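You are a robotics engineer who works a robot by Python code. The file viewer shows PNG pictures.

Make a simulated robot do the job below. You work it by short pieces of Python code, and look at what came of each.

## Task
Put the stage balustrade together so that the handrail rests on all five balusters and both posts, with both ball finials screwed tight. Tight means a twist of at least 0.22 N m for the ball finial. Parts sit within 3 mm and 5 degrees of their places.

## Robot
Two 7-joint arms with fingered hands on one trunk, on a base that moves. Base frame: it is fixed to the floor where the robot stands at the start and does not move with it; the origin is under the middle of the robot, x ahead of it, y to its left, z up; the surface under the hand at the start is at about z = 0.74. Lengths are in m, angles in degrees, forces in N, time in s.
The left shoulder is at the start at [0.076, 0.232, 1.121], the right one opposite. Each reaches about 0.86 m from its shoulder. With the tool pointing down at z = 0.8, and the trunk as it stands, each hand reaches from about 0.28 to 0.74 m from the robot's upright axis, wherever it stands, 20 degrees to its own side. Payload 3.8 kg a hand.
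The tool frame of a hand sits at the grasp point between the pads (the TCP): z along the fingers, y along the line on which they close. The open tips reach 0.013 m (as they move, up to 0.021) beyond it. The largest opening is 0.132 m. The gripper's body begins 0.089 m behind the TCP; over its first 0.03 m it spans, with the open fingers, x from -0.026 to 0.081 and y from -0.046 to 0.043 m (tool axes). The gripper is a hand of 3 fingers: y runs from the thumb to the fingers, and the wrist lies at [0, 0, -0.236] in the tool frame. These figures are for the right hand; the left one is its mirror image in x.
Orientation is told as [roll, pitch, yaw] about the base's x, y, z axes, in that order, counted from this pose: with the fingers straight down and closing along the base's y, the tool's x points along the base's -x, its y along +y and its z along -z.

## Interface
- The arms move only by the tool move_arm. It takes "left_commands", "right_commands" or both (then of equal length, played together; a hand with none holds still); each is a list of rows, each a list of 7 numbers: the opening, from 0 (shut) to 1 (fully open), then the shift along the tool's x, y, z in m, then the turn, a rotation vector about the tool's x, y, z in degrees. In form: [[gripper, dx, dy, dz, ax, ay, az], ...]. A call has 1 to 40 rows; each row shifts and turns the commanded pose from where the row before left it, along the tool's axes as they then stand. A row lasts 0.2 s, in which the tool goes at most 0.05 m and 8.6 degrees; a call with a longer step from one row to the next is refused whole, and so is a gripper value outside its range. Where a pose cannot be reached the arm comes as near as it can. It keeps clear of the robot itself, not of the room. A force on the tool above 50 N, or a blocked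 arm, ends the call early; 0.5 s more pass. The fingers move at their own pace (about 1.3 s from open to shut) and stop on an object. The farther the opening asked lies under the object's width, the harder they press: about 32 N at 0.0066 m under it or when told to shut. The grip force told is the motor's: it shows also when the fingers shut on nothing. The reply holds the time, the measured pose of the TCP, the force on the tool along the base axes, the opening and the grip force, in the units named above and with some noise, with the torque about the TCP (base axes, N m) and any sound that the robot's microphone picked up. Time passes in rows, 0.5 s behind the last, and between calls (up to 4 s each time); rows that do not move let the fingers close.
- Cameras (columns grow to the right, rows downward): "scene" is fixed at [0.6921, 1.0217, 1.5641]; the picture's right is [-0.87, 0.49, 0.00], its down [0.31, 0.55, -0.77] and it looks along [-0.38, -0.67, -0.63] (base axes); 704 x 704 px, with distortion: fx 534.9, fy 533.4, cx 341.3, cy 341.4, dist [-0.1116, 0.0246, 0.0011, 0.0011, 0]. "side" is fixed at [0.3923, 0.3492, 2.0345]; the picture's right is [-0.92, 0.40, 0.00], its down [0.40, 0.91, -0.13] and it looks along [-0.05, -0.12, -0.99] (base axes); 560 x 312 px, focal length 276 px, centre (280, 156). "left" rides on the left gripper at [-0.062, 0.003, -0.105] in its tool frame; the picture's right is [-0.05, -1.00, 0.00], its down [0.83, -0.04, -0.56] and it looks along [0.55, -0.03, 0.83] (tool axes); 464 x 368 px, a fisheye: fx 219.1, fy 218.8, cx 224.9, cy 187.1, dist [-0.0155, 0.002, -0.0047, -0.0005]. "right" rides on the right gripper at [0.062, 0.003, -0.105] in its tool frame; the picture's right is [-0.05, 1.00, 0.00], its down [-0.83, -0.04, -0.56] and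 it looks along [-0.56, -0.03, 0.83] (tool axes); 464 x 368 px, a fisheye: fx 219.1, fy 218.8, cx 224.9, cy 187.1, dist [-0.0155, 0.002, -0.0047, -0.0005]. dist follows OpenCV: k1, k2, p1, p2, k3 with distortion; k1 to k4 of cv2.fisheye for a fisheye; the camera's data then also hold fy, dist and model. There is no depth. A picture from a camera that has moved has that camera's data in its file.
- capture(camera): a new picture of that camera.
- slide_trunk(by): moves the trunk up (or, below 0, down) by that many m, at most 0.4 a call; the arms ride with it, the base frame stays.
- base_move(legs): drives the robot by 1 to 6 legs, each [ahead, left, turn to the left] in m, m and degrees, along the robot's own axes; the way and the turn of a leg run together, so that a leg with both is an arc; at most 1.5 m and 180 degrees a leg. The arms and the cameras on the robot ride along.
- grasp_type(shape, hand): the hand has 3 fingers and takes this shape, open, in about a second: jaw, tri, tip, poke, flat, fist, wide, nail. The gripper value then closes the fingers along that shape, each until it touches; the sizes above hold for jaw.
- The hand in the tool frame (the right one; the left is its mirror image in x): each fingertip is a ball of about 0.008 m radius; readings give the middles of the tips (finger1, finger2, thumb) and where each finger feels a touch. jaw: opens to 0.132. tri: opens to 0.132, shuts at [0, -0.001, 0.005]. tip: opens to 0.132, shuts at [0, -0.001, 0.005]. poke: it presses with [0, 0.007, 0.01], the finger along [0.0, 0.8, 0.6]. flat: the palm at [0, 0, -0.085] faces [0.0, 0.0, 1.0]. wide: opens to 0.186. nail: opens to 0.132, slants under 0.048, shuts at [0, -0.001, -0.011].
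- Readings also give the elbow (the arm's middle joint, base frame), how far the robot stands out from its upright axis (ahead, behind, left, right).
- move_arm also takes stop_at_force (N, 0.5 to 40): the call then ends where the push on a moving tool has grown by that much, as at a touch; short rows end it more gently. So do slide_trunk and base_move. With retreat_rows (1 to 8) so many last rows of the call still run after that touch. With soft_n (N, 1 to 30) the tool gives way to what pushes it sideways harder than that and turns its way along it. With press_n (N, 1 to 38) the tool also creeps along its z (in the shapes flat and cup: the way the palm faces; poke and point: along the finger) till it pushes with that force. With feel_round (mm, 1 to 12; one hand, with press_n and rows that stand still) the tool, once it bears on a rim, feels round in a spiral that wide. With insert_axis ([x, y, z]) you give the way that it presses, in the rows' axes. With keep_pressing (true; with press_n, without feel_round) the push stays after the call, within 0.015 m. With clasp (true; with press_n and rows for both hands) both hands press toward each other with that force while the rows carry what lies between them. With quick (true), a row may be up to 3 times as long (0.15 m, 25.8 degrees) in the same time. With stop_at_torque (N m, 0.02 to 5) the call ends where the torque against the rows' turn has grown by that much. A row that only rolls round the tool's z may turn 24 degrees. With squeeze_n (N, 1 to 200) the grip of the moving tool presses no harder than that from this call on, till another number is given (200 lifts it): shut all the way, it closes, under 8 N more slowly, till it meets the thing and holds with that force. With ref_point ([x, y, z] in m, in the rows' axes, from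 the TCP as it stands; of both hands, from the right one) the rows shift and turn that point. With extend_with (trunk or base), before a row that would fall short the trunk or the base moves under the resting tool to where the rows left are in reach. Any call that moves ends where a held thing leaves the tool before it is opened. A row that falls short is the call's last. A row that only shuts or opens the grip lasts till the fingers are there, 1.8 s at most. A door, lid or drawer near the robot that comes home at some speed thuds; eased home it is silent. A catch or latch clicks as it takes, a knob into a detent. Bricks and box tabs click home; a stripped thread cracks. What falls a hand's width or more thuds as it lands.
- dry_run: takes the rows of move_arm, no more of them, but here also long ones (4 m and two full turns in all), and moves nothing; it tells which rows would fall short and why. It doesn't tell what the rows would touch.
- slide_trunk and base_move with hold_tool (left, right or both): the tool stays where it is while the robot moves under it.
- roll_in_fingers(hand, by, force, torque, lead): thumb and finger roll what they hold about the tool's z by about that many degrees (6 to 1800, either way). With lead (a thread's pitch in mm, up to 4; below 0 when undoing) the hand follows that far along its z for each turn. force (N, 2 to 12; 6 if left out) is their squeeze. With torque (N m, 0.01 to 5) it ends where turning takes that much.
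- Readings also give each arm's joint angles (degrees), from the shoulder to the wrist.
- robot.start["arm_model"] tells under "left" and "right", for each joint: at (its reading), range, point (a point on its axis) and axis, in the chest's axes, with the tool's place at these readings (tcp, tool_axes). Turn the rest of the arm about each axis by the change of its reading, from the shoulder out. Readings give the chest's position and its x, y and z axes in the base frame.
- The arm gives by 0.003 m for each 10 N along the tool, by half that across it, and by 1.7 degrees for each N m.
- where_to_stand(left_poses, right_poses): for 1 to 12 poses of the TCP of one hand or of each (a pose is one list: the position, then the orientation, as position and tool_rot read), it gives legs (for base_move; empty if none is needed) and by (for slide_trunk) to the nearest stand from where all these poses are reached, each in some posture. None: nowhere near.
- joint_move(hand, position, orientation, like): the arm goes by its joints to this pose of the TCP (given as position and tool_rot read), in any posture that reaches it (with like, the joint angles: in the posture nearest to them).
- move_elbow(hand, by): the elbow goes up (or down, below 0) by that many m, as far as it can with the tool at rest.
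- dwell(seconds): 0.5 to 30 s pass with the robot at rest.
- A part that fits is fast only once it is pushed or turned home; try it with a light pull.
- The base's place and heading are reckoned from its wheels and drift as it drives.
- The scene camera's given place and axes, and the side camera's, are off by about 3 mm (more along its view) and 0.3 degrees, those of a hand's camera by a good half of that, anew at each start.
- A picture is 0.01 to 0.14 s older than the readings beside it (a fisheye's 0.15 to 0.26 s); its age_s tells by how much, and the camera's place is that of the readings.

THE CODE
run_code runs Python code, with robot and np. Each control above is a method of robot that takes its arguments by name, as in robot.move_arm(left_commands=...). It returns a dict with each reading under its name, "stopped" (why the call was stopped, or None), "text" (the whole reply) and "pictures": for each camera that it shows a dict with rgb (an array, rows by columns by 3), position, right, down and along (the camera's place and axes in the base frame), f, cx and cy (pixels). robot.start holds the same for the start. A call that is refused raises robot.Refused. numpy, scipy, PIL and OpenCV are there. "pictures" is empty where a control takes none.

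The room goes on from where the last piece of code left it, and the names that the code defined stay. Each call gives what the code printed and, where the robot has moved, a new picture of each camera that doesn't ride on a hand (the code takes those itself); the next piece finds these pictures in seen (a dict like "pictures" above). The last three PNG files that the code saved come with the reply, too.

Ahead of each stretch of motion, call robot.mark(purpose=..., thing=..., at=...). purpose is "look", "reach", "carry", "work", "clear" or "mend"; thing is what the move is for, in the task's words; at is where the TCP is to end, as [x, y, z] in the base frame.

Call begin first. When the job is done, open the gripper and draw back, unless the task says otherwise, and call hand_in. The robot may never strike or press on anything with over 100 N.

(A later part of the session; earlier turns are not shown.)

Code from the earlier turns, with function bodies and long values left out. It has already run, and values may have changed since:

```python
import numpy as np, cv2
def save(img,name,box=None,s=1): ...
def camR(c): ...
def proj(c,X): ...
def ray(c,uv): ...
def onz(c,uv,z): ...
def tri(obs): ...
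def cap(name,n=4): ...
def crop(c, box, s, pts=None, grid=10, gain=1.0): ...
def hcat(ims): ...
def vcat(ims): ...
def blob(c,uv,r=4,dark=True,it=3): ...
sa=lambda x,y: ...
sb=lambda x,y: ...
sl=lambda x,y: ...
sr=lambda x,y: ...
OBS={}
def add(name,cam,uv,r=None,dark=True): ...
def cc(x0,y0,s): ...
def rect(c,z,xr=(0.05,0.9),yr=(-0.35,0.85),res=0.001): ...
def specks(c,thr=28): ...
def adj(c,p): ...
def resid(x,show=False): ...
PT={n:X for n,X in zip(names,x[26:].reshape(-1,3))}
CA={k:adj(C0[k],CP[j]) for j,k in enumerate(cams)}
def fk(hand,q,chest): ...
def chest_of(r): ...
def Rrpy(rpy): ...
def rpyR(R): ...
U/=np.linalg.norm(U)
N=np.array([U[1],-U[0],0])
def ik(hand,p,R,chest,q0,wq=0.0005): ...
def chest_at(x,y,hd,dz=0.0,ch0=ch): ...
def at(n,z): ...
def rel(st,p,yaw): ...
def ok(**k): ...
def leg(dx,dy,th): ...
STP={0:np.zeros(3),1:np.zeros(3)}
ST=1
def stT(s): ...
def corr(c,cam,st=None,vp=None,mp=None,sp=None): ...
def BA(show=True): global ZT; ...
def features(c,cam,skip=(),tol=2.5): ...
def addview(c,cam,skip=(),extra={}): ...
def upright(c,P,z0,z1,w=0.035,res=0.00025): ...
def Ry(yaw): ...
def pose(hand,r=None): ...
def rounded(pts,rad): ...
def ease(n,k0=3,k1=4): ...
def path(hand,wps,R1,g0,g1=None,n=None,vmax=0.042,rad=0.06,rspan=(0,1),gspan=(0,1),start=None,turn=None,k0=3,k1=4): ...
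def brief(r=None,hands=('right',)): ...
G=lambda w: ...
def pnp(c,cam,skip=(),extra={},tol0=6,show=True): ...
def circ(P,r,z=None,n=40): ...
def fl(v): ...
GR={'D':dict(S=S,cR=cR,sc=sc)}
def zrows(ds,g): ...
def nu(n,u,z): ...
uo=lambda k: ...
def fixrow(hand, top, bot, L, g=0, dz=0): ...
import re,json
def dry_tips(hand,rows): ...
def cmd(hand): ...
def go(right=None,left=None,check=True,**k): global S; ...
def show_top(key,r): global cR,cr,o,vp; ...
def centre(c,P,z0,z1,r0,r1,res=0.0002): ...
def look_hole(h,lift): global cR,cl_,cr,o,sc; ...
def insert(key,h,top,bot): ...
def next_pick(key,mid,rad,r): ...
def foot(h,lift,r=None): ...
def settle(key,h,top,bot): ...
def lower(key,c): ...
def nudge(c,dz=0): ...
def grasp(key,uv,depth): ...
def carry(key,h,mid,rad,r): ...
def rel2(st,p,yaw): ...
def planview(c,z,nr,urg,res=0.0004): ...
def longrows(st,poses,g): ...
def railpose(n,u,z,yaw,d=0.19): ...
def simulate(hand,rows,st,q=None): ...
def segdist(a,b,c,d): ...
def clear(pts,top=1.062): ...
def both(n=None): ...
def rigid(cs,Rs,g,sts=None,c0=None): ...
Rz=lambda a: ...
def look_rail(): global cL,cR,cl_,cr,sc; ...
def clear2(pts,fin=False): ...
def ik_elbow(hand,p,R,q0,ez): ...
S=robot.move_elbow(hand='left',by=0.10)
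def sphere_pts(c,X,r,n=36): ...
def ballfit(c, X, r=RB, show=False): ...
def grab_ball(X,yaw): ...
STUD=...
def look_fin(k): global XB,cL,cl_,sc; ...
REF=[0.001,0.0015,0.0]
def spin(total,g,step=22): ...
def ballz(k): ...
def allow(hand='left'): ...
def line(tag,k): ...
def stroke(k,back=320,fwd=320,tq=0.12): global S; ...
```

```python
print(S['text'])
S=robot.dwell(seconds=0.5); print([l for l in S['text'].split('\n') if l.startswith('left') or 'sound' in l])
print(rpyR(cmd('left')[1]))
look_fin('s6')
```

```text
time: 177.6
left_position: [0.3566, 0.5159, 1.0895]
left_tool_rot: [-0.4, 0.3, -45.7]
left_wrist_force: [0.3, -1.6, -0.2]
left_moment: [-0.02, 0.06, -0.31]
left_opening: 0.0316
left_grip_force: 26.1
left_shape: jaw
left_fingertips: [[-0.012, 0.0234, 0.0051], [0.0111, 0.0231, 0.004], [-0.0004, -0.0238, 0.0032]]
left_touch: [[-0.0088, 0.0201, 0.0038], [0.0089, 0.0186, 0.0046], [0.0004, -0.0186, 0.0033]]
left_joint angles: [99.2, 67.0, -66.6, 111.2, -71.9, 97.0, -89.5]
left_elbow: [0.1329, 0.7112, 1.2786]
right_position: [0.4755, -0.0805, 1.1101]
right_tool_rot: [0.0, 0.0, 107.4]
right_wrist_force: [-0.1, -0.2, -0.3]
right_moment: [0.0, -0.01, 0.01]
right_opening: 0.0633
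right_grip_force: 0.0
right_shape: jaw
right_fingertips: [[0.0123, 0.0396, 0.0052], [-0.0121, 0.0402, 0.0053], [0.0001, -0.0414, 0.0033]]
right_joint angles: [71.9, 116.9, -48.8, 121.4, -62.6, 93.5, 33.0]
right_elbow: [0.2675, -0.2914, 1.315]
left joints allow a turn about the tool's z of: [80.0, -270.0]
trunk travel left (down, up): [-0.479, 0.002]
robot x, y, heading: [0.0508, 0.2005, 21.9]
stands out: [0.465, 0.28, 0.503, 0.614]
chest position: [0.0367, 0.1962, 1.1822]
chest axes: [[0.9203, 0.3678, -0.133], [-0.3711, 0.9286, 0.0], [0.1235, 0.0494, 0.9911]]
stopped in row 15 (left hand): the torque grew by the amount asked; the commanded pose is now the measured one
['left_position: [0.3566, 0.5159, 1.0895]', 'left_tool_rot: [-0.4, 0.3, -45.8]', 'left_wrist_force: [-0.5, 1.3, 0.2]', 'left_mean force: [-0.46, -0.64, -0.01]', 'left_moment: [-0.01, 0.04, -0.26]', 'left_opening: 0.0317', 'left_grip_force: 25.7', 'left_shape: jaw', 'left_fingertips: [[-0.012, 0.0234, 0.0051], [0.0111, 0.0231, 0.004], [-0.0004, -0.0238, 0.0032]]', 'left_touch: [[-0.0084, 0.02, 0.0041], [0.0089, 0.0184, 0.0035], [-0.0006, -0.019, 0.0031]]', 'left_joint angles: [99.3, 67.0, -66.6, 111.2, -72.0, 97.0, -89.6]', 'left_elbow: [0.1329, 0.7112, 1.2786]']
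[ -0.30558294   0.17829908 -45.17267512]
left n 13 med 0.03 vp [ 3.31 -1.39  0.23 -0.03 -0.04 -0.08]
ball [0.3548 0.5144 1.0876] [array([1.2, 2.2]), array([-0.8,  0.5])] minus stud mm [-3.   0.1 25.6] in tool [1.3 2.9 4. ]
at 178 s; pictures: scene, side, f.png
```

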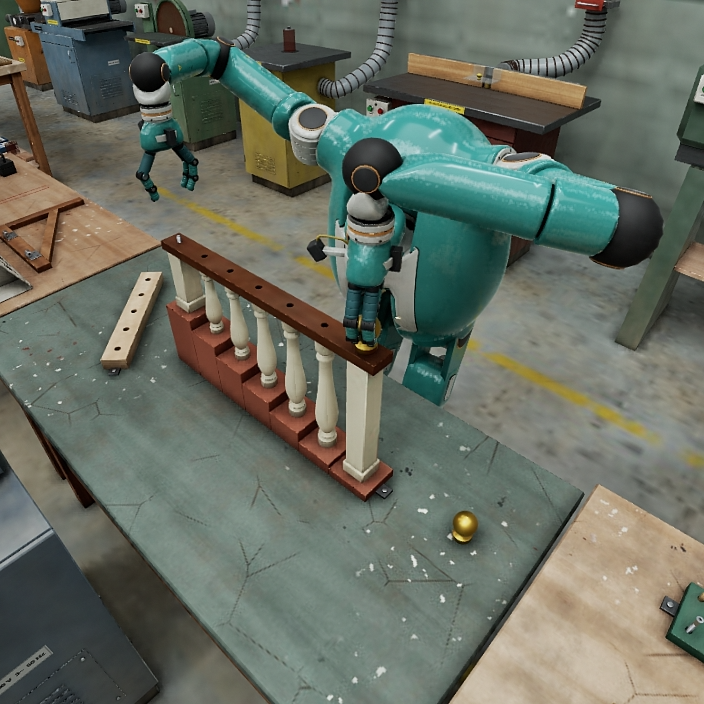

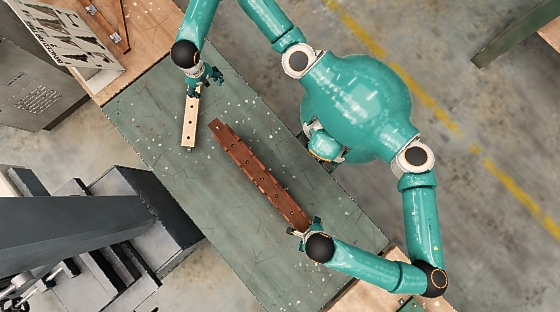

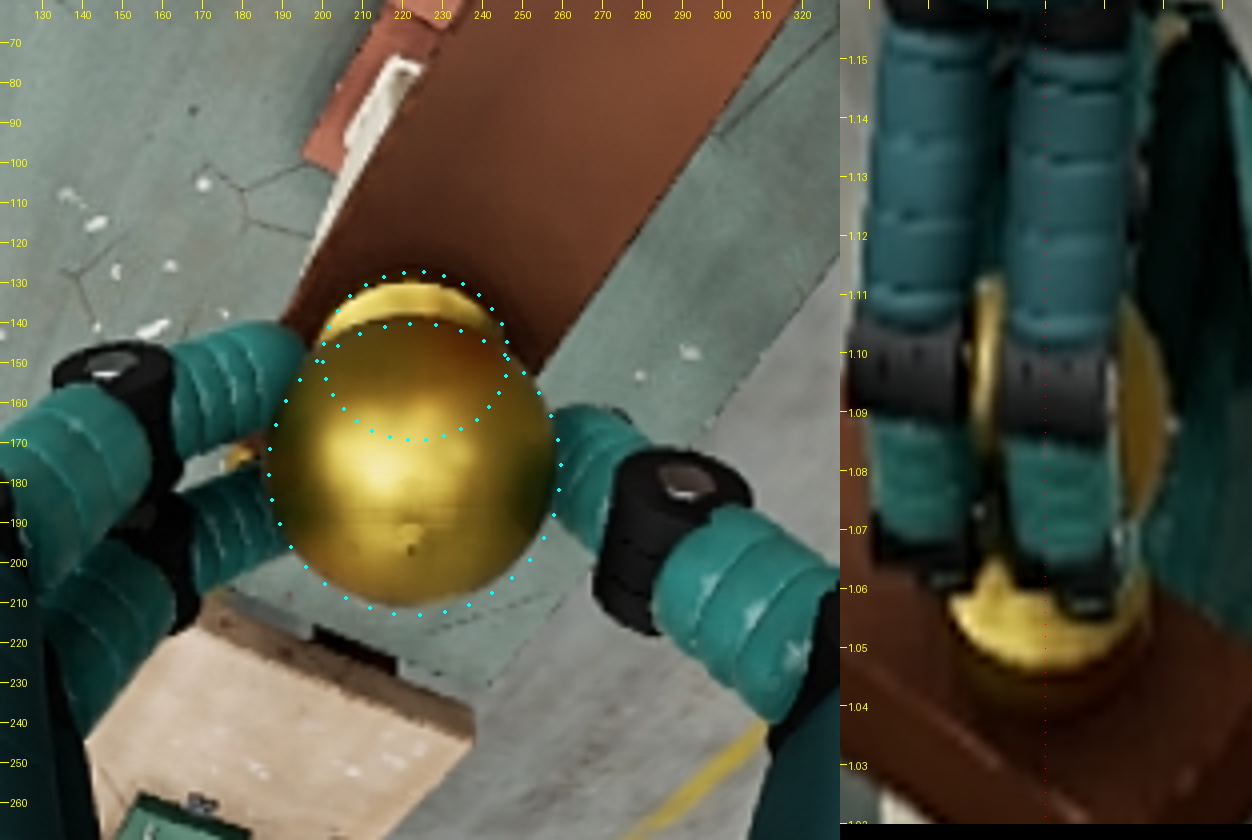

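```python
def tighten(goal=0.31,first=1.5,maxn=14):
    global S
    a=first; prev=None
    for i in range(maxn):
        S=robot.move_arm(left_commands=[[0,0,0,0,0,0,float(a)],[0,0,0,0,0,0,0]],ref_point=REF)
        m=S['left_moment'][2]; print(round(a,1),'yaw',S['left_tool_rot'][2],'M',S['left_moment'],'F',S['left_wrist_force'],S['stopped'],[l for l in S['text'].split('\n') if not l.startswith(('time','left','right','trunk','robot','stands','chest'))])
        if m>=goal: return True
        k=0.15 if prev is None else max((m-prev)/a,0.02)
        prev=m; a=float(np.clip((goal+0.03-m)/k,0.7,min(6,2*a+0.5)))
    return False
tighten()
```

```text
1.5 yaw -47.1 M [-0.04, 0.01, -0.08] F [-0.4, 0.5, -0.7] None []
2.8 yaw -49.3 M [-0.02, 0.03, 0.27] F [-0.8, -0.8, 0.0] None []
0.7 yaw -49.7 M [-0.01, 0.03, 0.3] F [0.2, 0.1, 0.9] None []
0.9 yaw -50.5 M [0.0, -0.01, 0.36] F [0.0, 0.0, -0.2] None []
at 181 s; pictures: scene, side
```

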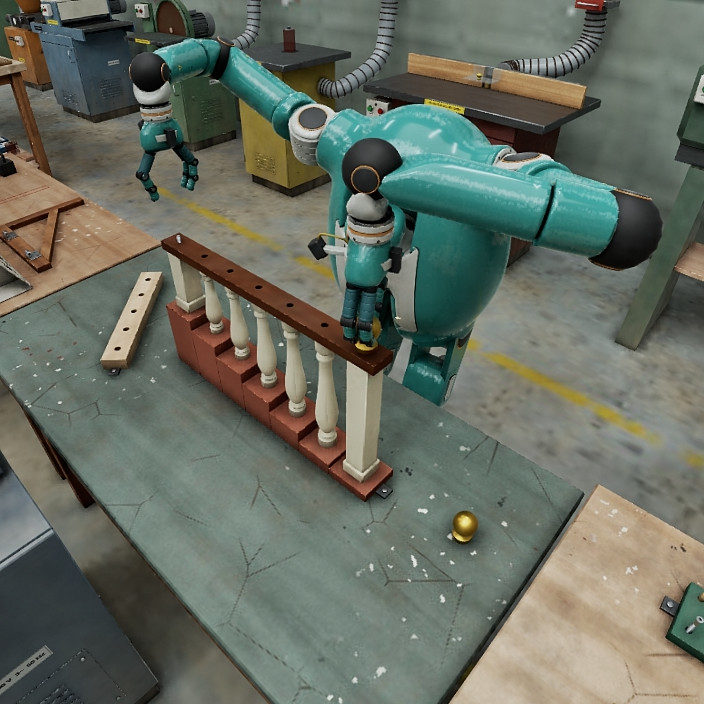

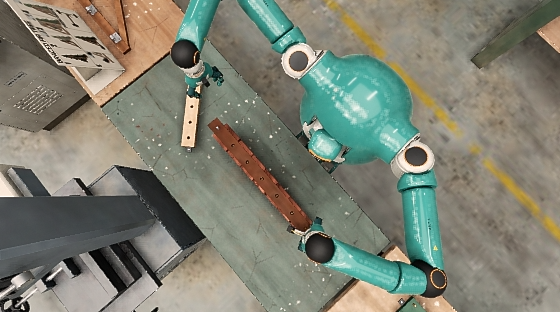

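```python
robot.mark(purpose='clear',thing='ball finial',at=fl(pose('left')[0]+[0,0,0.06]))
go(left=[[G(0.062),0,0,0,0,0,0]],check=False)
st=cmd('left'); Y2=80
rows=path('left',[st[0]+[0,0,0.055],at('f2',1.135),at('f2',0.86)],Ry(Y2),G(0.062),G(0.064),rad=[0.03,0.1],start=st,rspan=(0.07,0.97))
print('clear',min(clear2(x[2],True) for x in simulate('left',rows+zrows([0.04,0.038],0),st)),len(rows))
robot.mark(purpose='reach',thing='second ball finial',at=fl(at('f2',0.783)))
go(left=rows+zrows([0,0],G(0.064)))
cL=cap('left'); cl_,ol,vl=pnp(cL,'left',skip=('h','r')); sc=corr(cap('scene'),'scene')
X2,e=tri([(cl_,ballfit(cl_,PT['f2'],show=True)),(CA['scene'],ballfit(CA['scene'],PT['f2'],show=True))]); print(X2.round(4),e)
P=STUD['s6']; uv=ballfit(sc,np.r_[P[:2],1.089]); d=ray(sc,uv); t=((P-sc['position'])[:2]@d[:2])/(d[:2]@d[:2]); print('first finial ball',sc['position']+t*d)
print('ball on the table',onz(CA['scene'],ballfit(CA['scene'],PT['f1']),0.779),tri([(CA['scene'],ballfit(CA['scene'],PT['f1'])),(CA['side'],OBS['f1']['side'])])[0])
cR=cap('right')
hcat([crop(cl_,(0,0,464,368),2,grid=0),upright(sc,P,1.0,1.13,res=0.00017),upright(CA['scene'],PT['f1'],0.69,0.82,res=0.00017)]).save('f.png')
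cur=S['robot x, y, heading']; b=np.array([*cur[:2],0])
for du,hd in((-0.18,10),(-0.22,12),(-0.25,17.5),(-0.2,5)):
    stn=(*(b+du*U)[:2],hd); print(du,hd,[ok(left_poses=[rel2(stn,at('s0s',z),y)]) for z,y in((1.14,170),(1.09,170),(1.09,30),(1.09,-120))])
```

```text
t 182.1 stopped: None
left [0.3557 0.5136 1.0916] [ -0.6   0.3 -51.1] F [-0.5, -0.7, 0.9] M [-0.04, 0.02, 0.02] open 0.0615 grip 0.0 q [98.9, 66.8, -65.9, 111.0, -72.0, 97.6, -95.0]
  | left_mean force: [0.06, 0.01, -0.61]
  | right_mean force: [-0.09, 0.12, 0.0]
  | left joints allow a turn about the tool's z of: [80.0, -270.0]
clear 0.136 21
t 186.7 stopped: None
left [0.275  0.7099 0.8607] [ 0.   0.1 80. ] F [-0.6, 0.6, -0.2] M [0.0, 0.03, 0.0] open 0.063 grip 0.1 q [72.0, 87.1, -83.3, 108.4, -89.8, 65.5, 5.2]
  | left_mean force: [0.11, -0.35, 0.03]
  | right_mean force: [0.31, 0.18, 0.08]
  | left joints allow a turn about the tool's z of: [170.0, -160.0]
left n 18 med 0.09 vp [ 0.78  1.43  0.15 -0.09  0.01 -0.09]
n 72 radius at that range 20.45 res px 0.21
n 56 radius at that range 20.46 res px 0.1
[0.2748 0.7089 0.7795] [array([-0. , -0.1]), array([-0., -0.])]
first finial ball [0.35770787 0.51436041 1.08957698]
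ball on the table [0.49762151 0.57847221 0.779     ] [0.49790297 0.57851474 0.77924771]
-0.18 10 ['ok', 'ok', 'ok', 'ok']
-0.22 12 ['ok', 'ok', 'ok', 'ok']
-0.25 17.5 ['ok', 'ok', 'ok', 'ok']
-0.2 5 ['ok', 'ok', 'ok', 'ok']
at 187 s; pictures: scene, side, f.png
```

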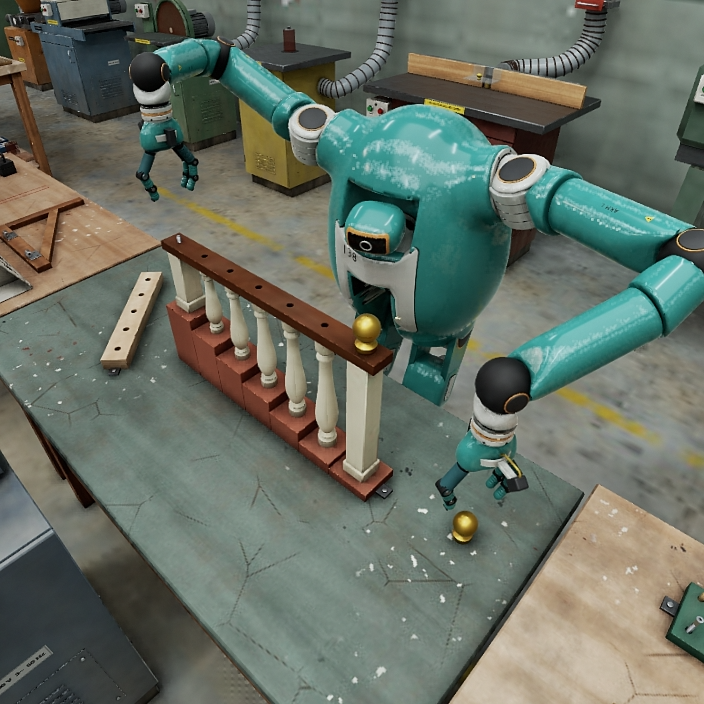

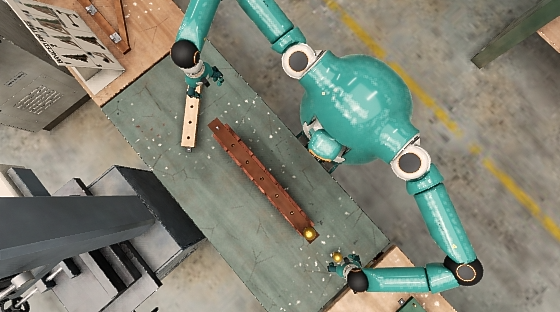

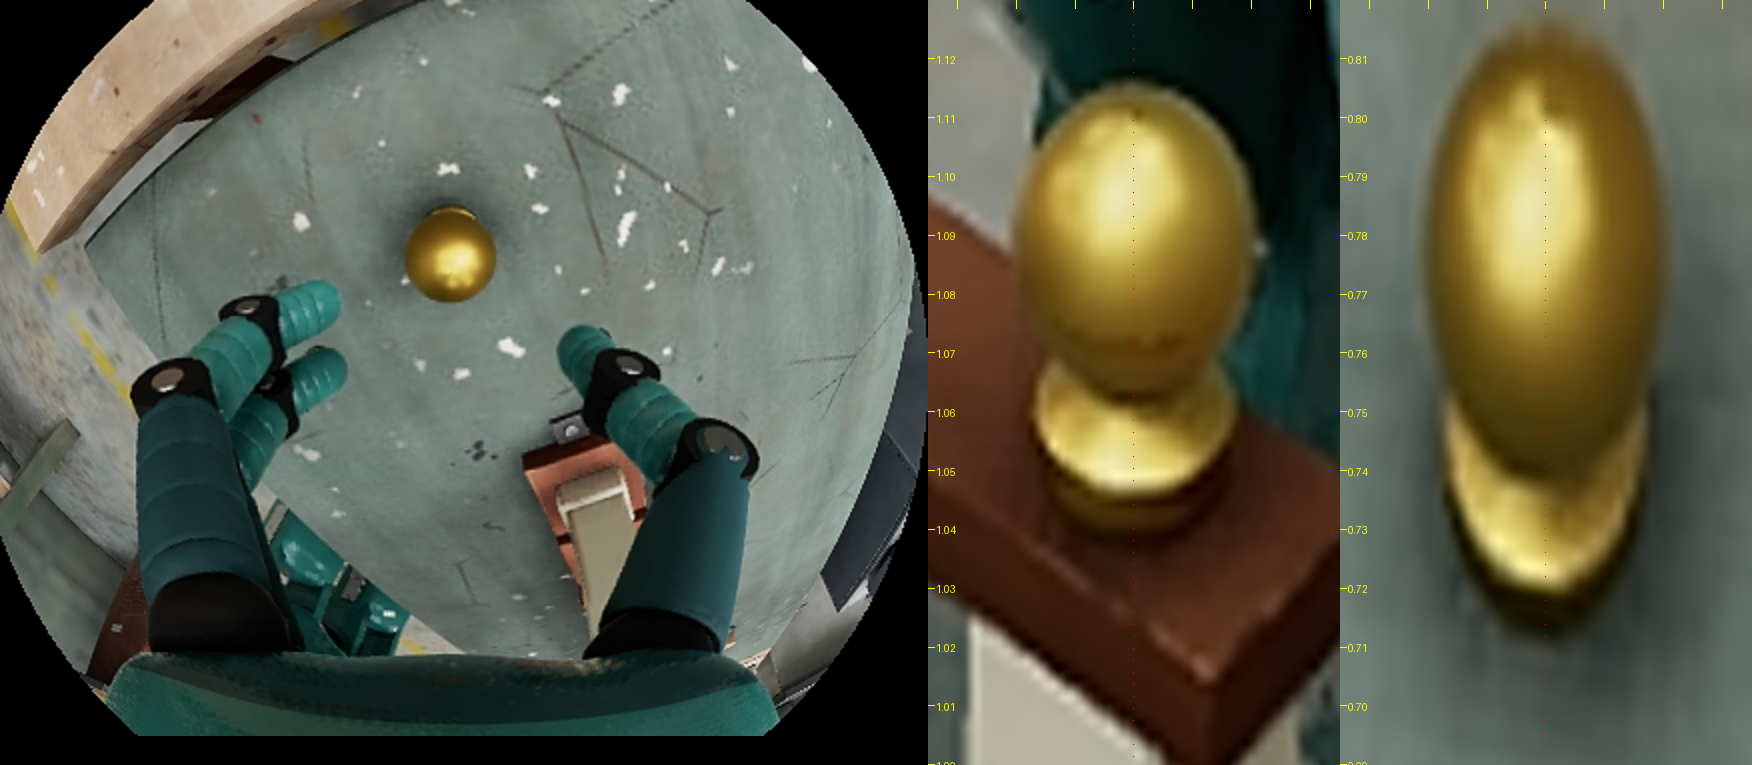

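```python
grab_ball(X2,Y2)
assert 0.028<S['left_opening']<0.04
cL=cap('left'); GR['f2']=dict(S=S,cL=cL,X=X2)
cur=S['robot x, y, heading']; b=np.array([*cur[:2],0]); STN=(*(b-0.22*U)[:2],12.0)
eq=rel2(STN,np.r_[STUD['s0'][:2],1.14],178); print(eq,np.array(eq[:3])@N,np.array(eq[:3])@U)
Rs_,ts_=stT(STP[ST]); tgt=Rs_@np.array(eq[:3])+ts_
st=cmd('left')
rows=path('left',[np.r_[st[0][:2],1.19],nu(0.47,0.30,1.19),tgt],Ry(eq[5]),0,rad=[0.13,0.06],start=st,rspan=(0.1,0.9),k0=4,k1=4)
sim=simulate('left',rows,st); print('clear',min(clear2(x[2],True) for x in sim),len(rows))
print('finial to finial',min(np.linalg.norm(x[0]-[0,0,0.03]-np.r_[STUD['s6'][:2],1.09]) for x in sim))
robot.mark(purpose='carry',thing='second ball finial',at=fl(np.r_[STUD['s0'][:2],1.096]))
go(left=rows)
```

```text
target [0.2756 0.7094 0.783 ]
t 190.6 stopped: None
left [0.2749 0.7087 0.7831] [-0.1  0.2 79.9] F [1.3, 0.1, 2.2] M [-0.04, 0.0, 0.02] open 0.0336 grip 26.2 q [66.6, 80.3, -87.6, 102.5, -95.6, 57.3, 6.5]
  | left_mean force: [0.12, -0.04, 0.44]
  | left_touch: [[-0.0099, 0.0195, 0.0053], [0.0093, 0.0198, 0.0058], [-0.0005, -0.0179, 0.0041]]
  | right_mean force: [0.04, 0.03, -0.04]
  | left joints allow a turn about the tool's z of: [180.0, -160.0]
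[[-0.0118, 0.0251, 0.0054], [0.0121, 0.0229, 0.0048], [0.0002, -0.0247, 0.003]]
[0.4230645054172327, 0.32299327023293767, 1.14, 0, 0, -172.10000000000002] 0.500750367356408 0.1804364097185423
clear 0.136 23
finial to finial 0.07447843558892768
t 195.7 stopped: None
left [0.4237 0.323  1.1397] [   0.    0. -172.] F [-0.9, -0.3, -0.5] M [-0.03, 0.0, -0.03] open 0.0331 grip 25.7 q [122.1, 37.3, -78.9, 90.8, -62.4, 91.3, 156.0]
  | left_touch: [[-0.0101, 0.0195, 0.0061], [0.0078, 0.0186, 0.0064], [-0.0005, -0.0193, 0.0039]]
  | left joints allow a turn about the tool's z of: [330.0, -60.0]
at 196 s; pictures: scene, side
```

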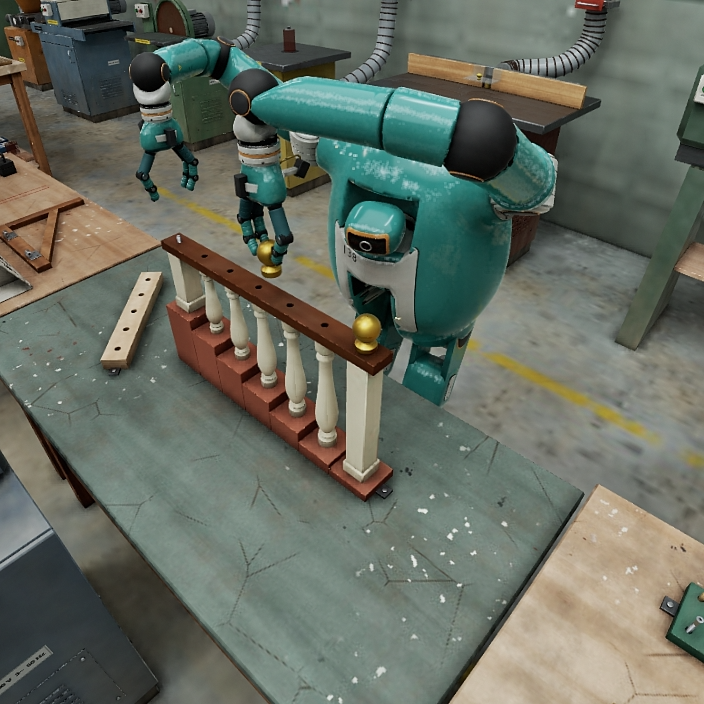

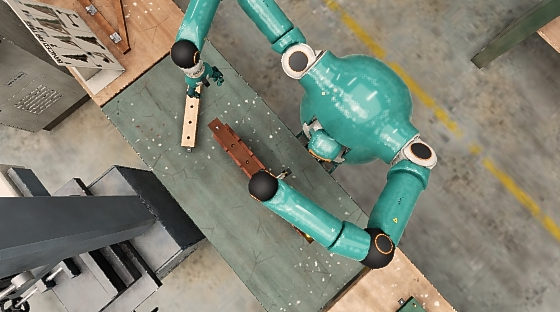

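```python
cur=S['robot x, y, heading']; d=Rz(-cur[2])@(np.r_[STN[:2],0]-np.r_[cur[:2],0])
S=robot.base_move(legs=[leg(d[0],d[1],STN[2]-cur[2])]); brief(hands=('left','right')); print(S['robot x, y, heading'])
S=robot.dwell(seconds=0.5)
STP[2]=STP[1].copy(); ST=2
cL=cap('left'); cR=cap('right')
cl_,ol,vl=pnp(cL,'left',skip=('h','r'),tol0=9); cr,o,vp=pnp(cR,'right',skip=('h','r'),tol0=9)
SPX=np.array([PT[n] for n in PT if n.startswith('sp')])
hcat([crop(cl_,(0,0,464,368),2,grid=0,pts=proj(cl_,np.vstack([SPX,STUD['s0']]))),crop(cr,(0,0,464,368),2,grid=0,pts=proj(cr,np.vstack([SPX,STUD['s0']])))]).save('g.png')
look_fin('s0')
```

```text
t 198.3 stopped: None
left [0.5059 0.0498 1.1391] [1.000e-01 1.000e-01 1.781e+02] F [0.5, 0.3, -0.5] M [-0.02, -0.03, 0.03] open 0.0331 grip 25.6 q [122.1, 37.2, -78.9, 90.8, -62.4, 91.3, 156.0]
right [ 0.4907 -0.3553  1.1101] [-0.  -0.1 97.8] F [0.3, -0.1, -0.5] M [0.01, -0.01, -0.01] open 0.0633 grip 0.1 q [72.1, 117.3, -48.6, 121.4, -62.4, 93.5, 32.9]
  | left_touch: [[-0.0096, 0.0201, 0.0057], [0.0081, 0.0191, 0.0064], [-0.0015, -0.0186, 0.0042]]
[0.1208, -0.0067, 11.9]
left n 13 med 0.03 vp [ 2.45 -1.18 -1.68  0.08 -0.08  0.07]
right n 18 med 0.06 vp [1.03 0.3  0.63 0.1  0.02 0.16]
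left n 13 med 0.04 vp [ 2.44 -0.96 -1.5   0.11 -0.07  0.07]
ball [0.5017 0.0503 1.1356] [array([ 0.5, -1.1]), array([-0.4, -0.1])] minus stud mm [-3.2  2.9 73.6] in tool [-2.8  0.7  4. ]
at 199 s; pictures: scene, side, g.png, f.png
```

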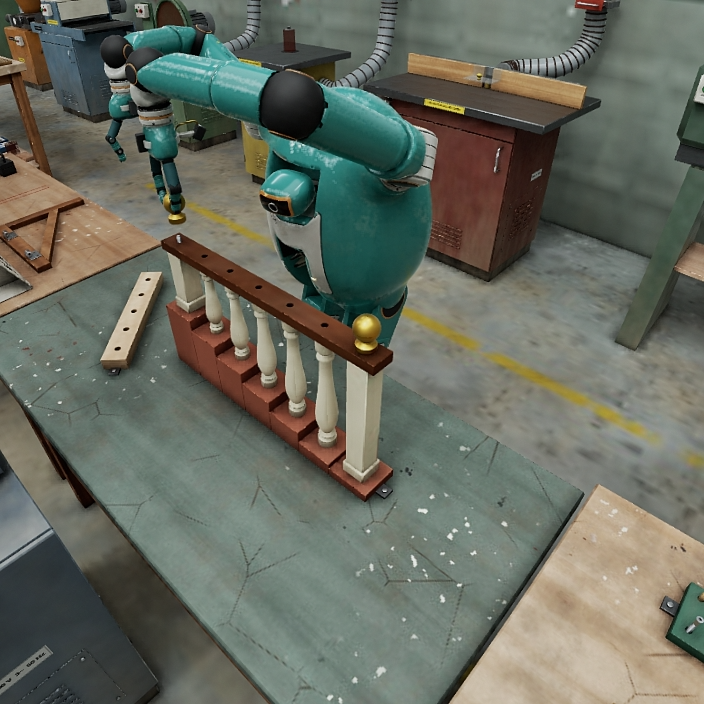

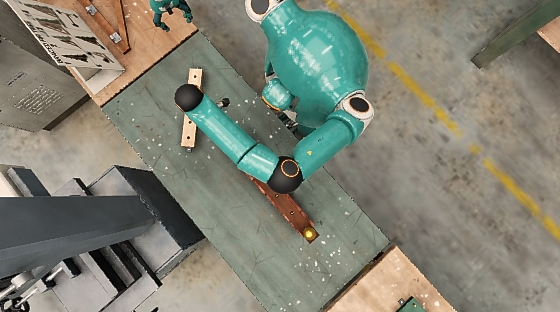

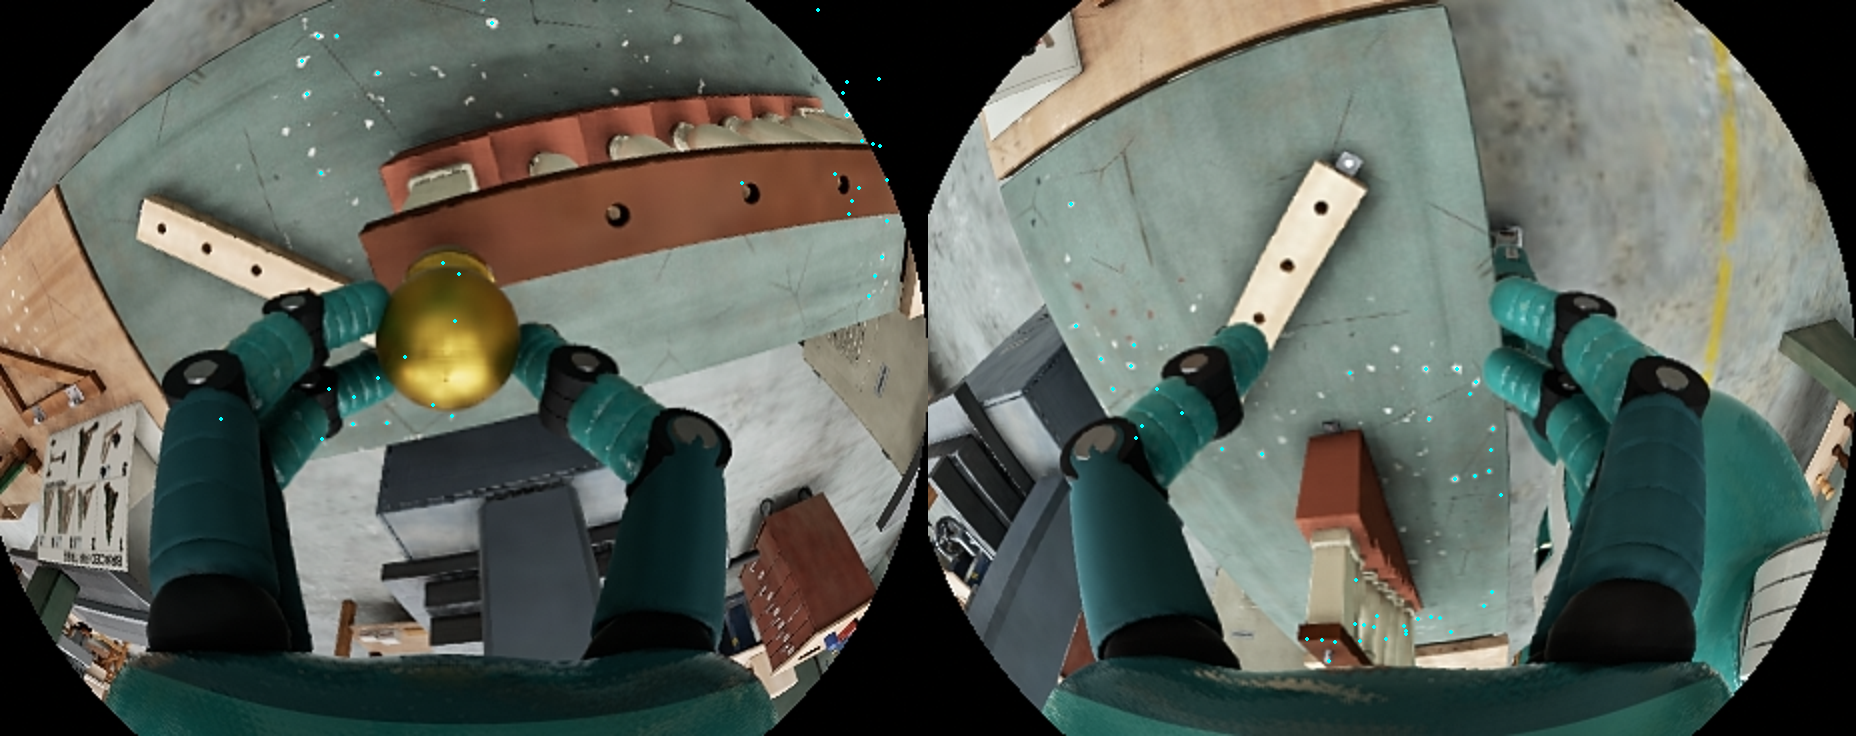

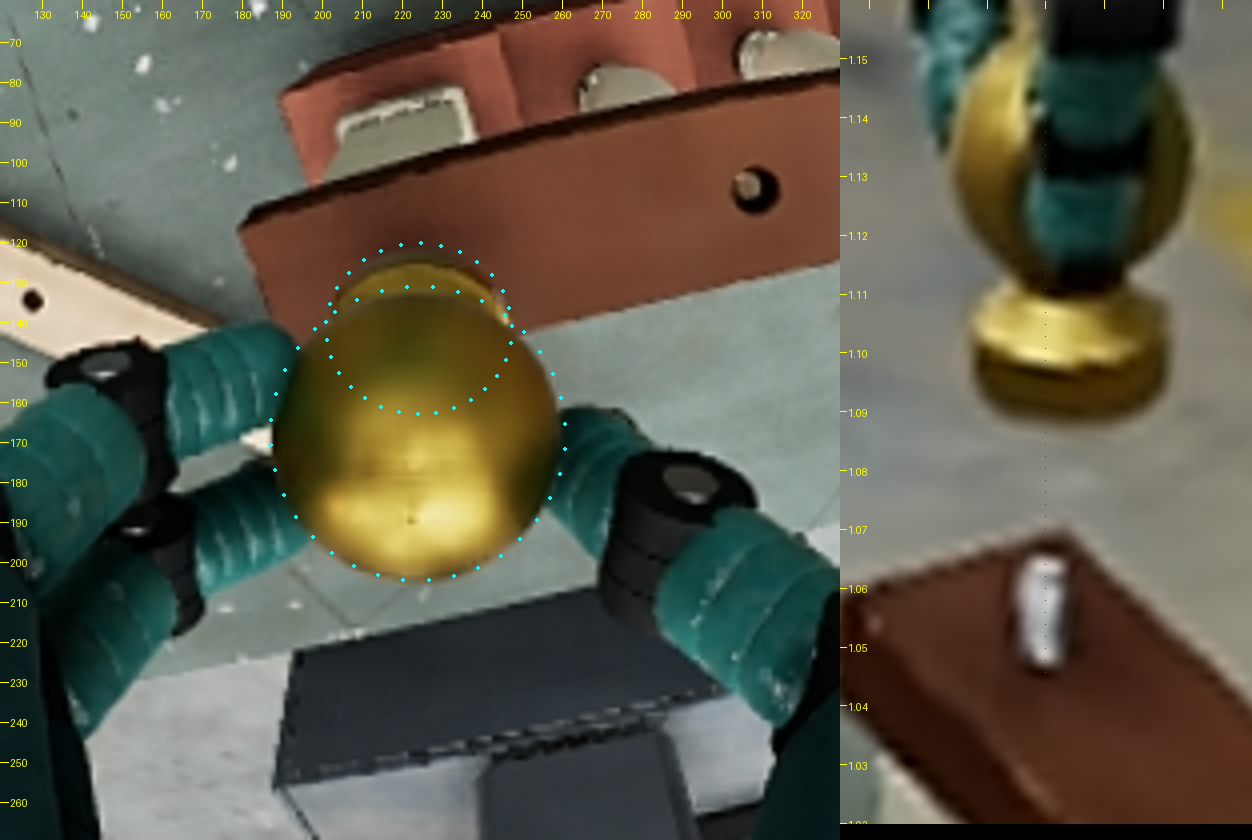

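```python
print('rail hole predicted',proj(cl_,[at('h1',1.05),at('h2',1.05),at('h3',1.05)]).round(1))
st=cmd('left'); tgt=st[0]+[0.0042,-0.0029,-0.026]
rows=path('left',[tgt+[0,0,0.01],tgt],st[1],0,n=5,rad=0.008,start=st,k0=1.5,k1=3)
go(left=rows+zrows([0,0,0],0),check=False)
look_fin('s0'); print(proj(cl_,[at('h1',1.05)]).round(1))
```

```text
rail hole predicted [[308.3 106.6]
 [375.1  96. ]
 [421.2  91.6]]
t 200.4 stopped: None
left [0.5103 0.0446 1.1139] [0.000e+00 1.000e-01 1.781e+02] F [0.5, -0.7, 0.0] M [-0.01, -0.01, 0.01] open 0.0331 grip 26.3 q [120.1, 36.2, -80.2, 91.9, -64.5, 88.7, 156.7]
  | left_mean force: [0.35, 0.41, -0.5]
  | left_touch: [[-0.0099, 0.0198, 0.0057], [0.008, 0.0197, 0.0054], [-0.0013, -0.0192, 0.004]]
  | right_mean force: [0.13, 0.15, -0.18]
  | left joints allow a turn about the tool's z of: [330.0, -60.0]
left n 13 med 0.05 vp [ 5.96 -3.05 -1.11 -0.04 -0.12 -0.05]
ball [0.5054 0.0471 1.1095] [array([ 0.1, -0.2]), array([-0.1, -0. ])] minus stud mm [ 0.5 -0.3 47.5] in tool [-1.3  3.2  4. ]
[[322.2 111. ]]
at 200 s; pictures: scene, side, f.png
```

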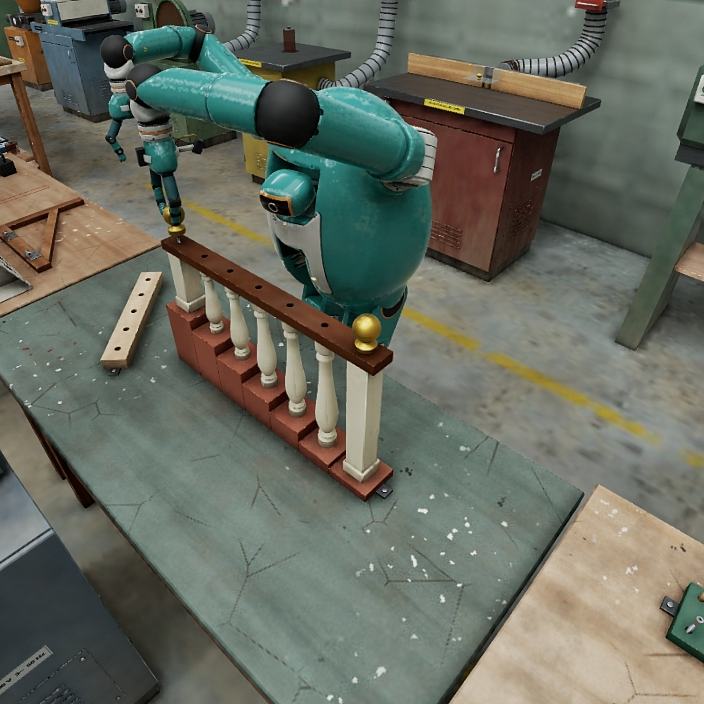

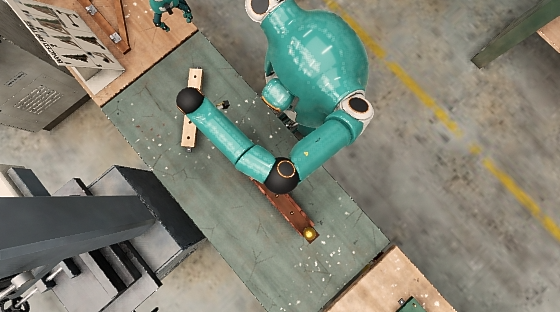

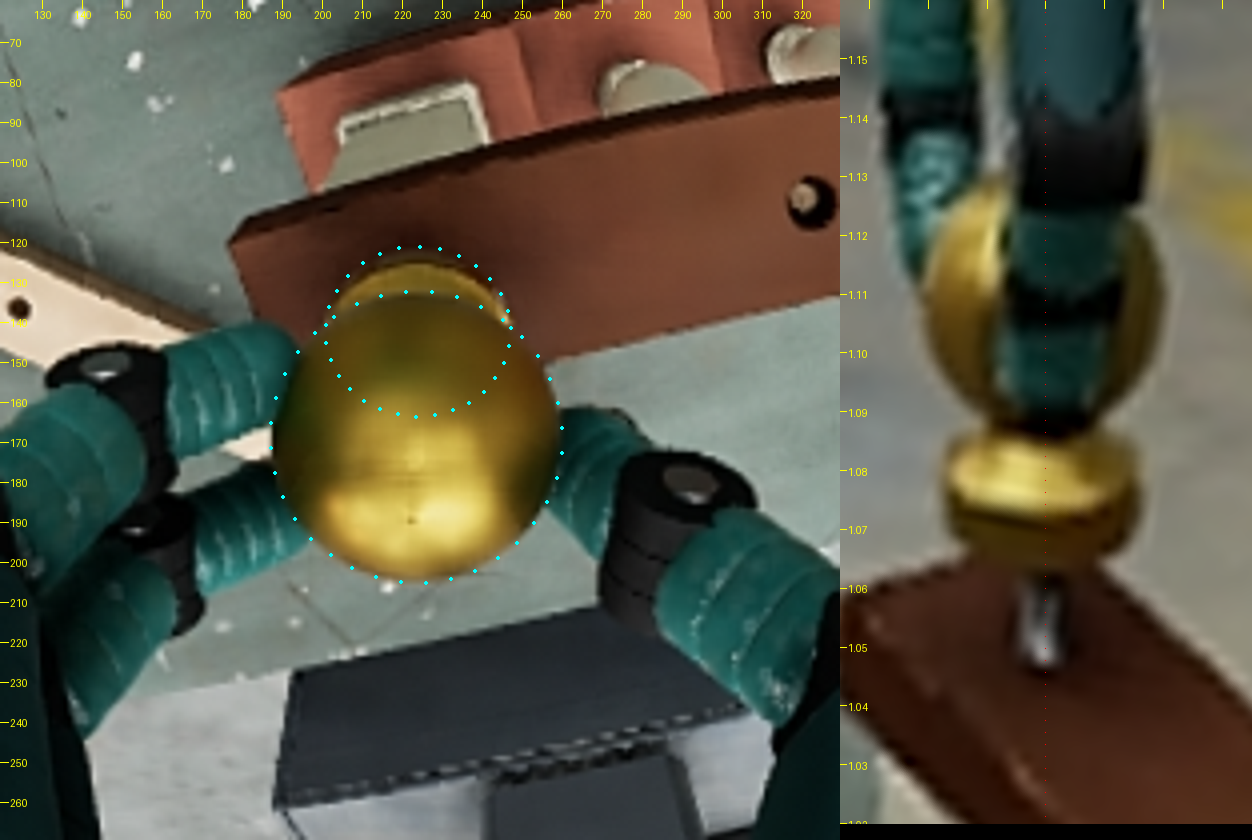

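```python
go(left=zrows([0.001,0.002,0.002,0.002,0.002,0.002,0.002,0.002,0.002,0.0015,0.0015],0),stop_at_force=3,check=False)
look_fin('s0'); print(ballz('s0'))
```

```text
t 203.0 stopped: stopped in row 11 (left hand): the force on the tool changed by as much as was asked; the commanded pose now lies on the row's line, as far along as the tool got
left [0.5101 0.0461 1.0983] [1.000e-01 1.000e-01 1.781e+02] F [0.7, 0.5, -0.2] M [-0.05, 0.0, -0.02] open 0.033 grip 25.8 q [118.8, 36.2, -81.0, 93.3, -65.7, 87.2, 157.2]
  | left_touch: [[-0.01, 0.0197, 0.0056], [0.008, 0.0181, 0.0042], [-0.0018, -0.0188, 0.0043]]
  | left joints allow a turn about the tool's z of: [330.0, -60.0]
  | stopped in row 11 (left hand): the force on the tool changed by as much as was asked; the commanded pose now lies on the row's line, as far along as the tool got
left n 14 med 0.04 vp [ 3.38 -1.89 -1.61 -0.05 -0.09 -0.05]
ball [0.5055 0.0483 1.0941] [array([-0.1,  0.1]), array([0., 0.])] minus stud mm [ 0.6  0.9 32.1] in tool [-2.6  1.   4. ]
(np.float64(1.094), np.float64(0.5))
at 203 s; pictures: scene, side, f.png
```

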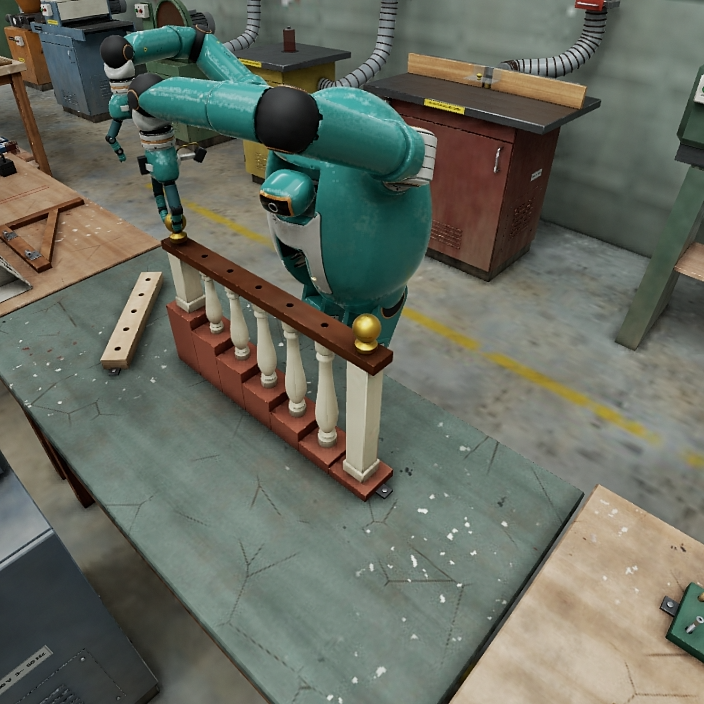

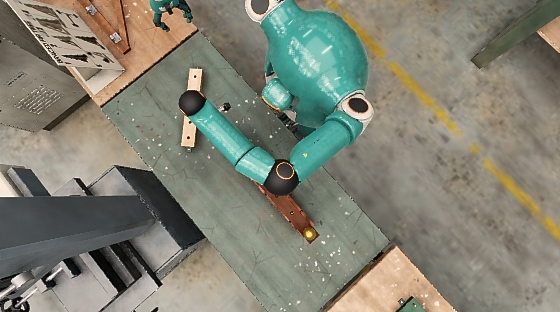

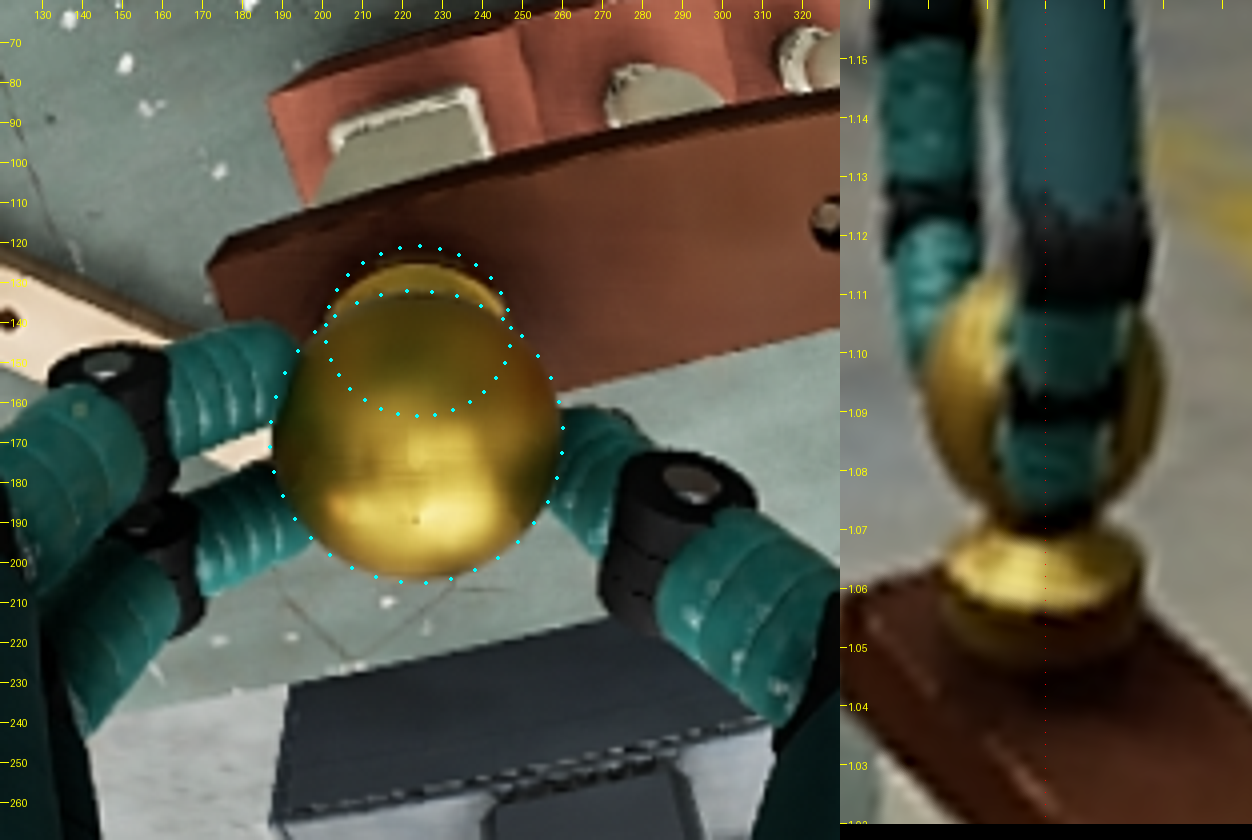

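```python
REF=[-0.0015,0.0013,0.0]
robot.mark(purpose='work',thing='second ball finial',at=fl(pose('left')[0]))
d=robot.dry_run(left_commands=spin(315,0)); print(d['text'])
assert 'every row is in reach' in d['text']
S=robot.move_arm(left_commands=spin(315,0),press_n=2.5,stop_at_torque=0.15,ref_point=REF); line('turn','s0'); print(allow(),S['left_joint angles'],S['left_touch'])
S=robot.dwell(seconds=0.5)
look_fin('s0')
```

```text
every row is in reach
left fingertips at the last pose, as now bent (base frame): [[0.519, 0.02, 1.094], [0.534, 0.038, 1.094], [0.493, 0.064, 1.096]]
turn t 206.9 [0.5102 0.0481 1.0964] [  -0.2    0.2 -136.7] F [0.4, 2.0, 1.4] M [0.02, 0.03, 0.04] j7 -151.8 grip 26.3 ball (np.float64(1.0925), np.float64(0.4)) | None []
[20.0, -330.0] [101.1, 29.2, -56.2, 93.2, -82.7, 107.3, -151.8] [[-0.0102, 0.0188, 0.0048], [0.0085, 0.0186, 0.0046], [-0.0014, -0.0201, 0.0043]]
left n 20 med 0.07 vp [ 4.73 -0.02  1.66 -0.01 -0.1   0.04]
ball [0.5054 0.0477 1.0928] [array([ 0.1, -0.1]), array([-0., -0.])] minus stud mm [ 0.5  0.3 30.8] in tool [-3.4  1.5  4. ]
at 207 s; pictures: scene, side, f.png
```

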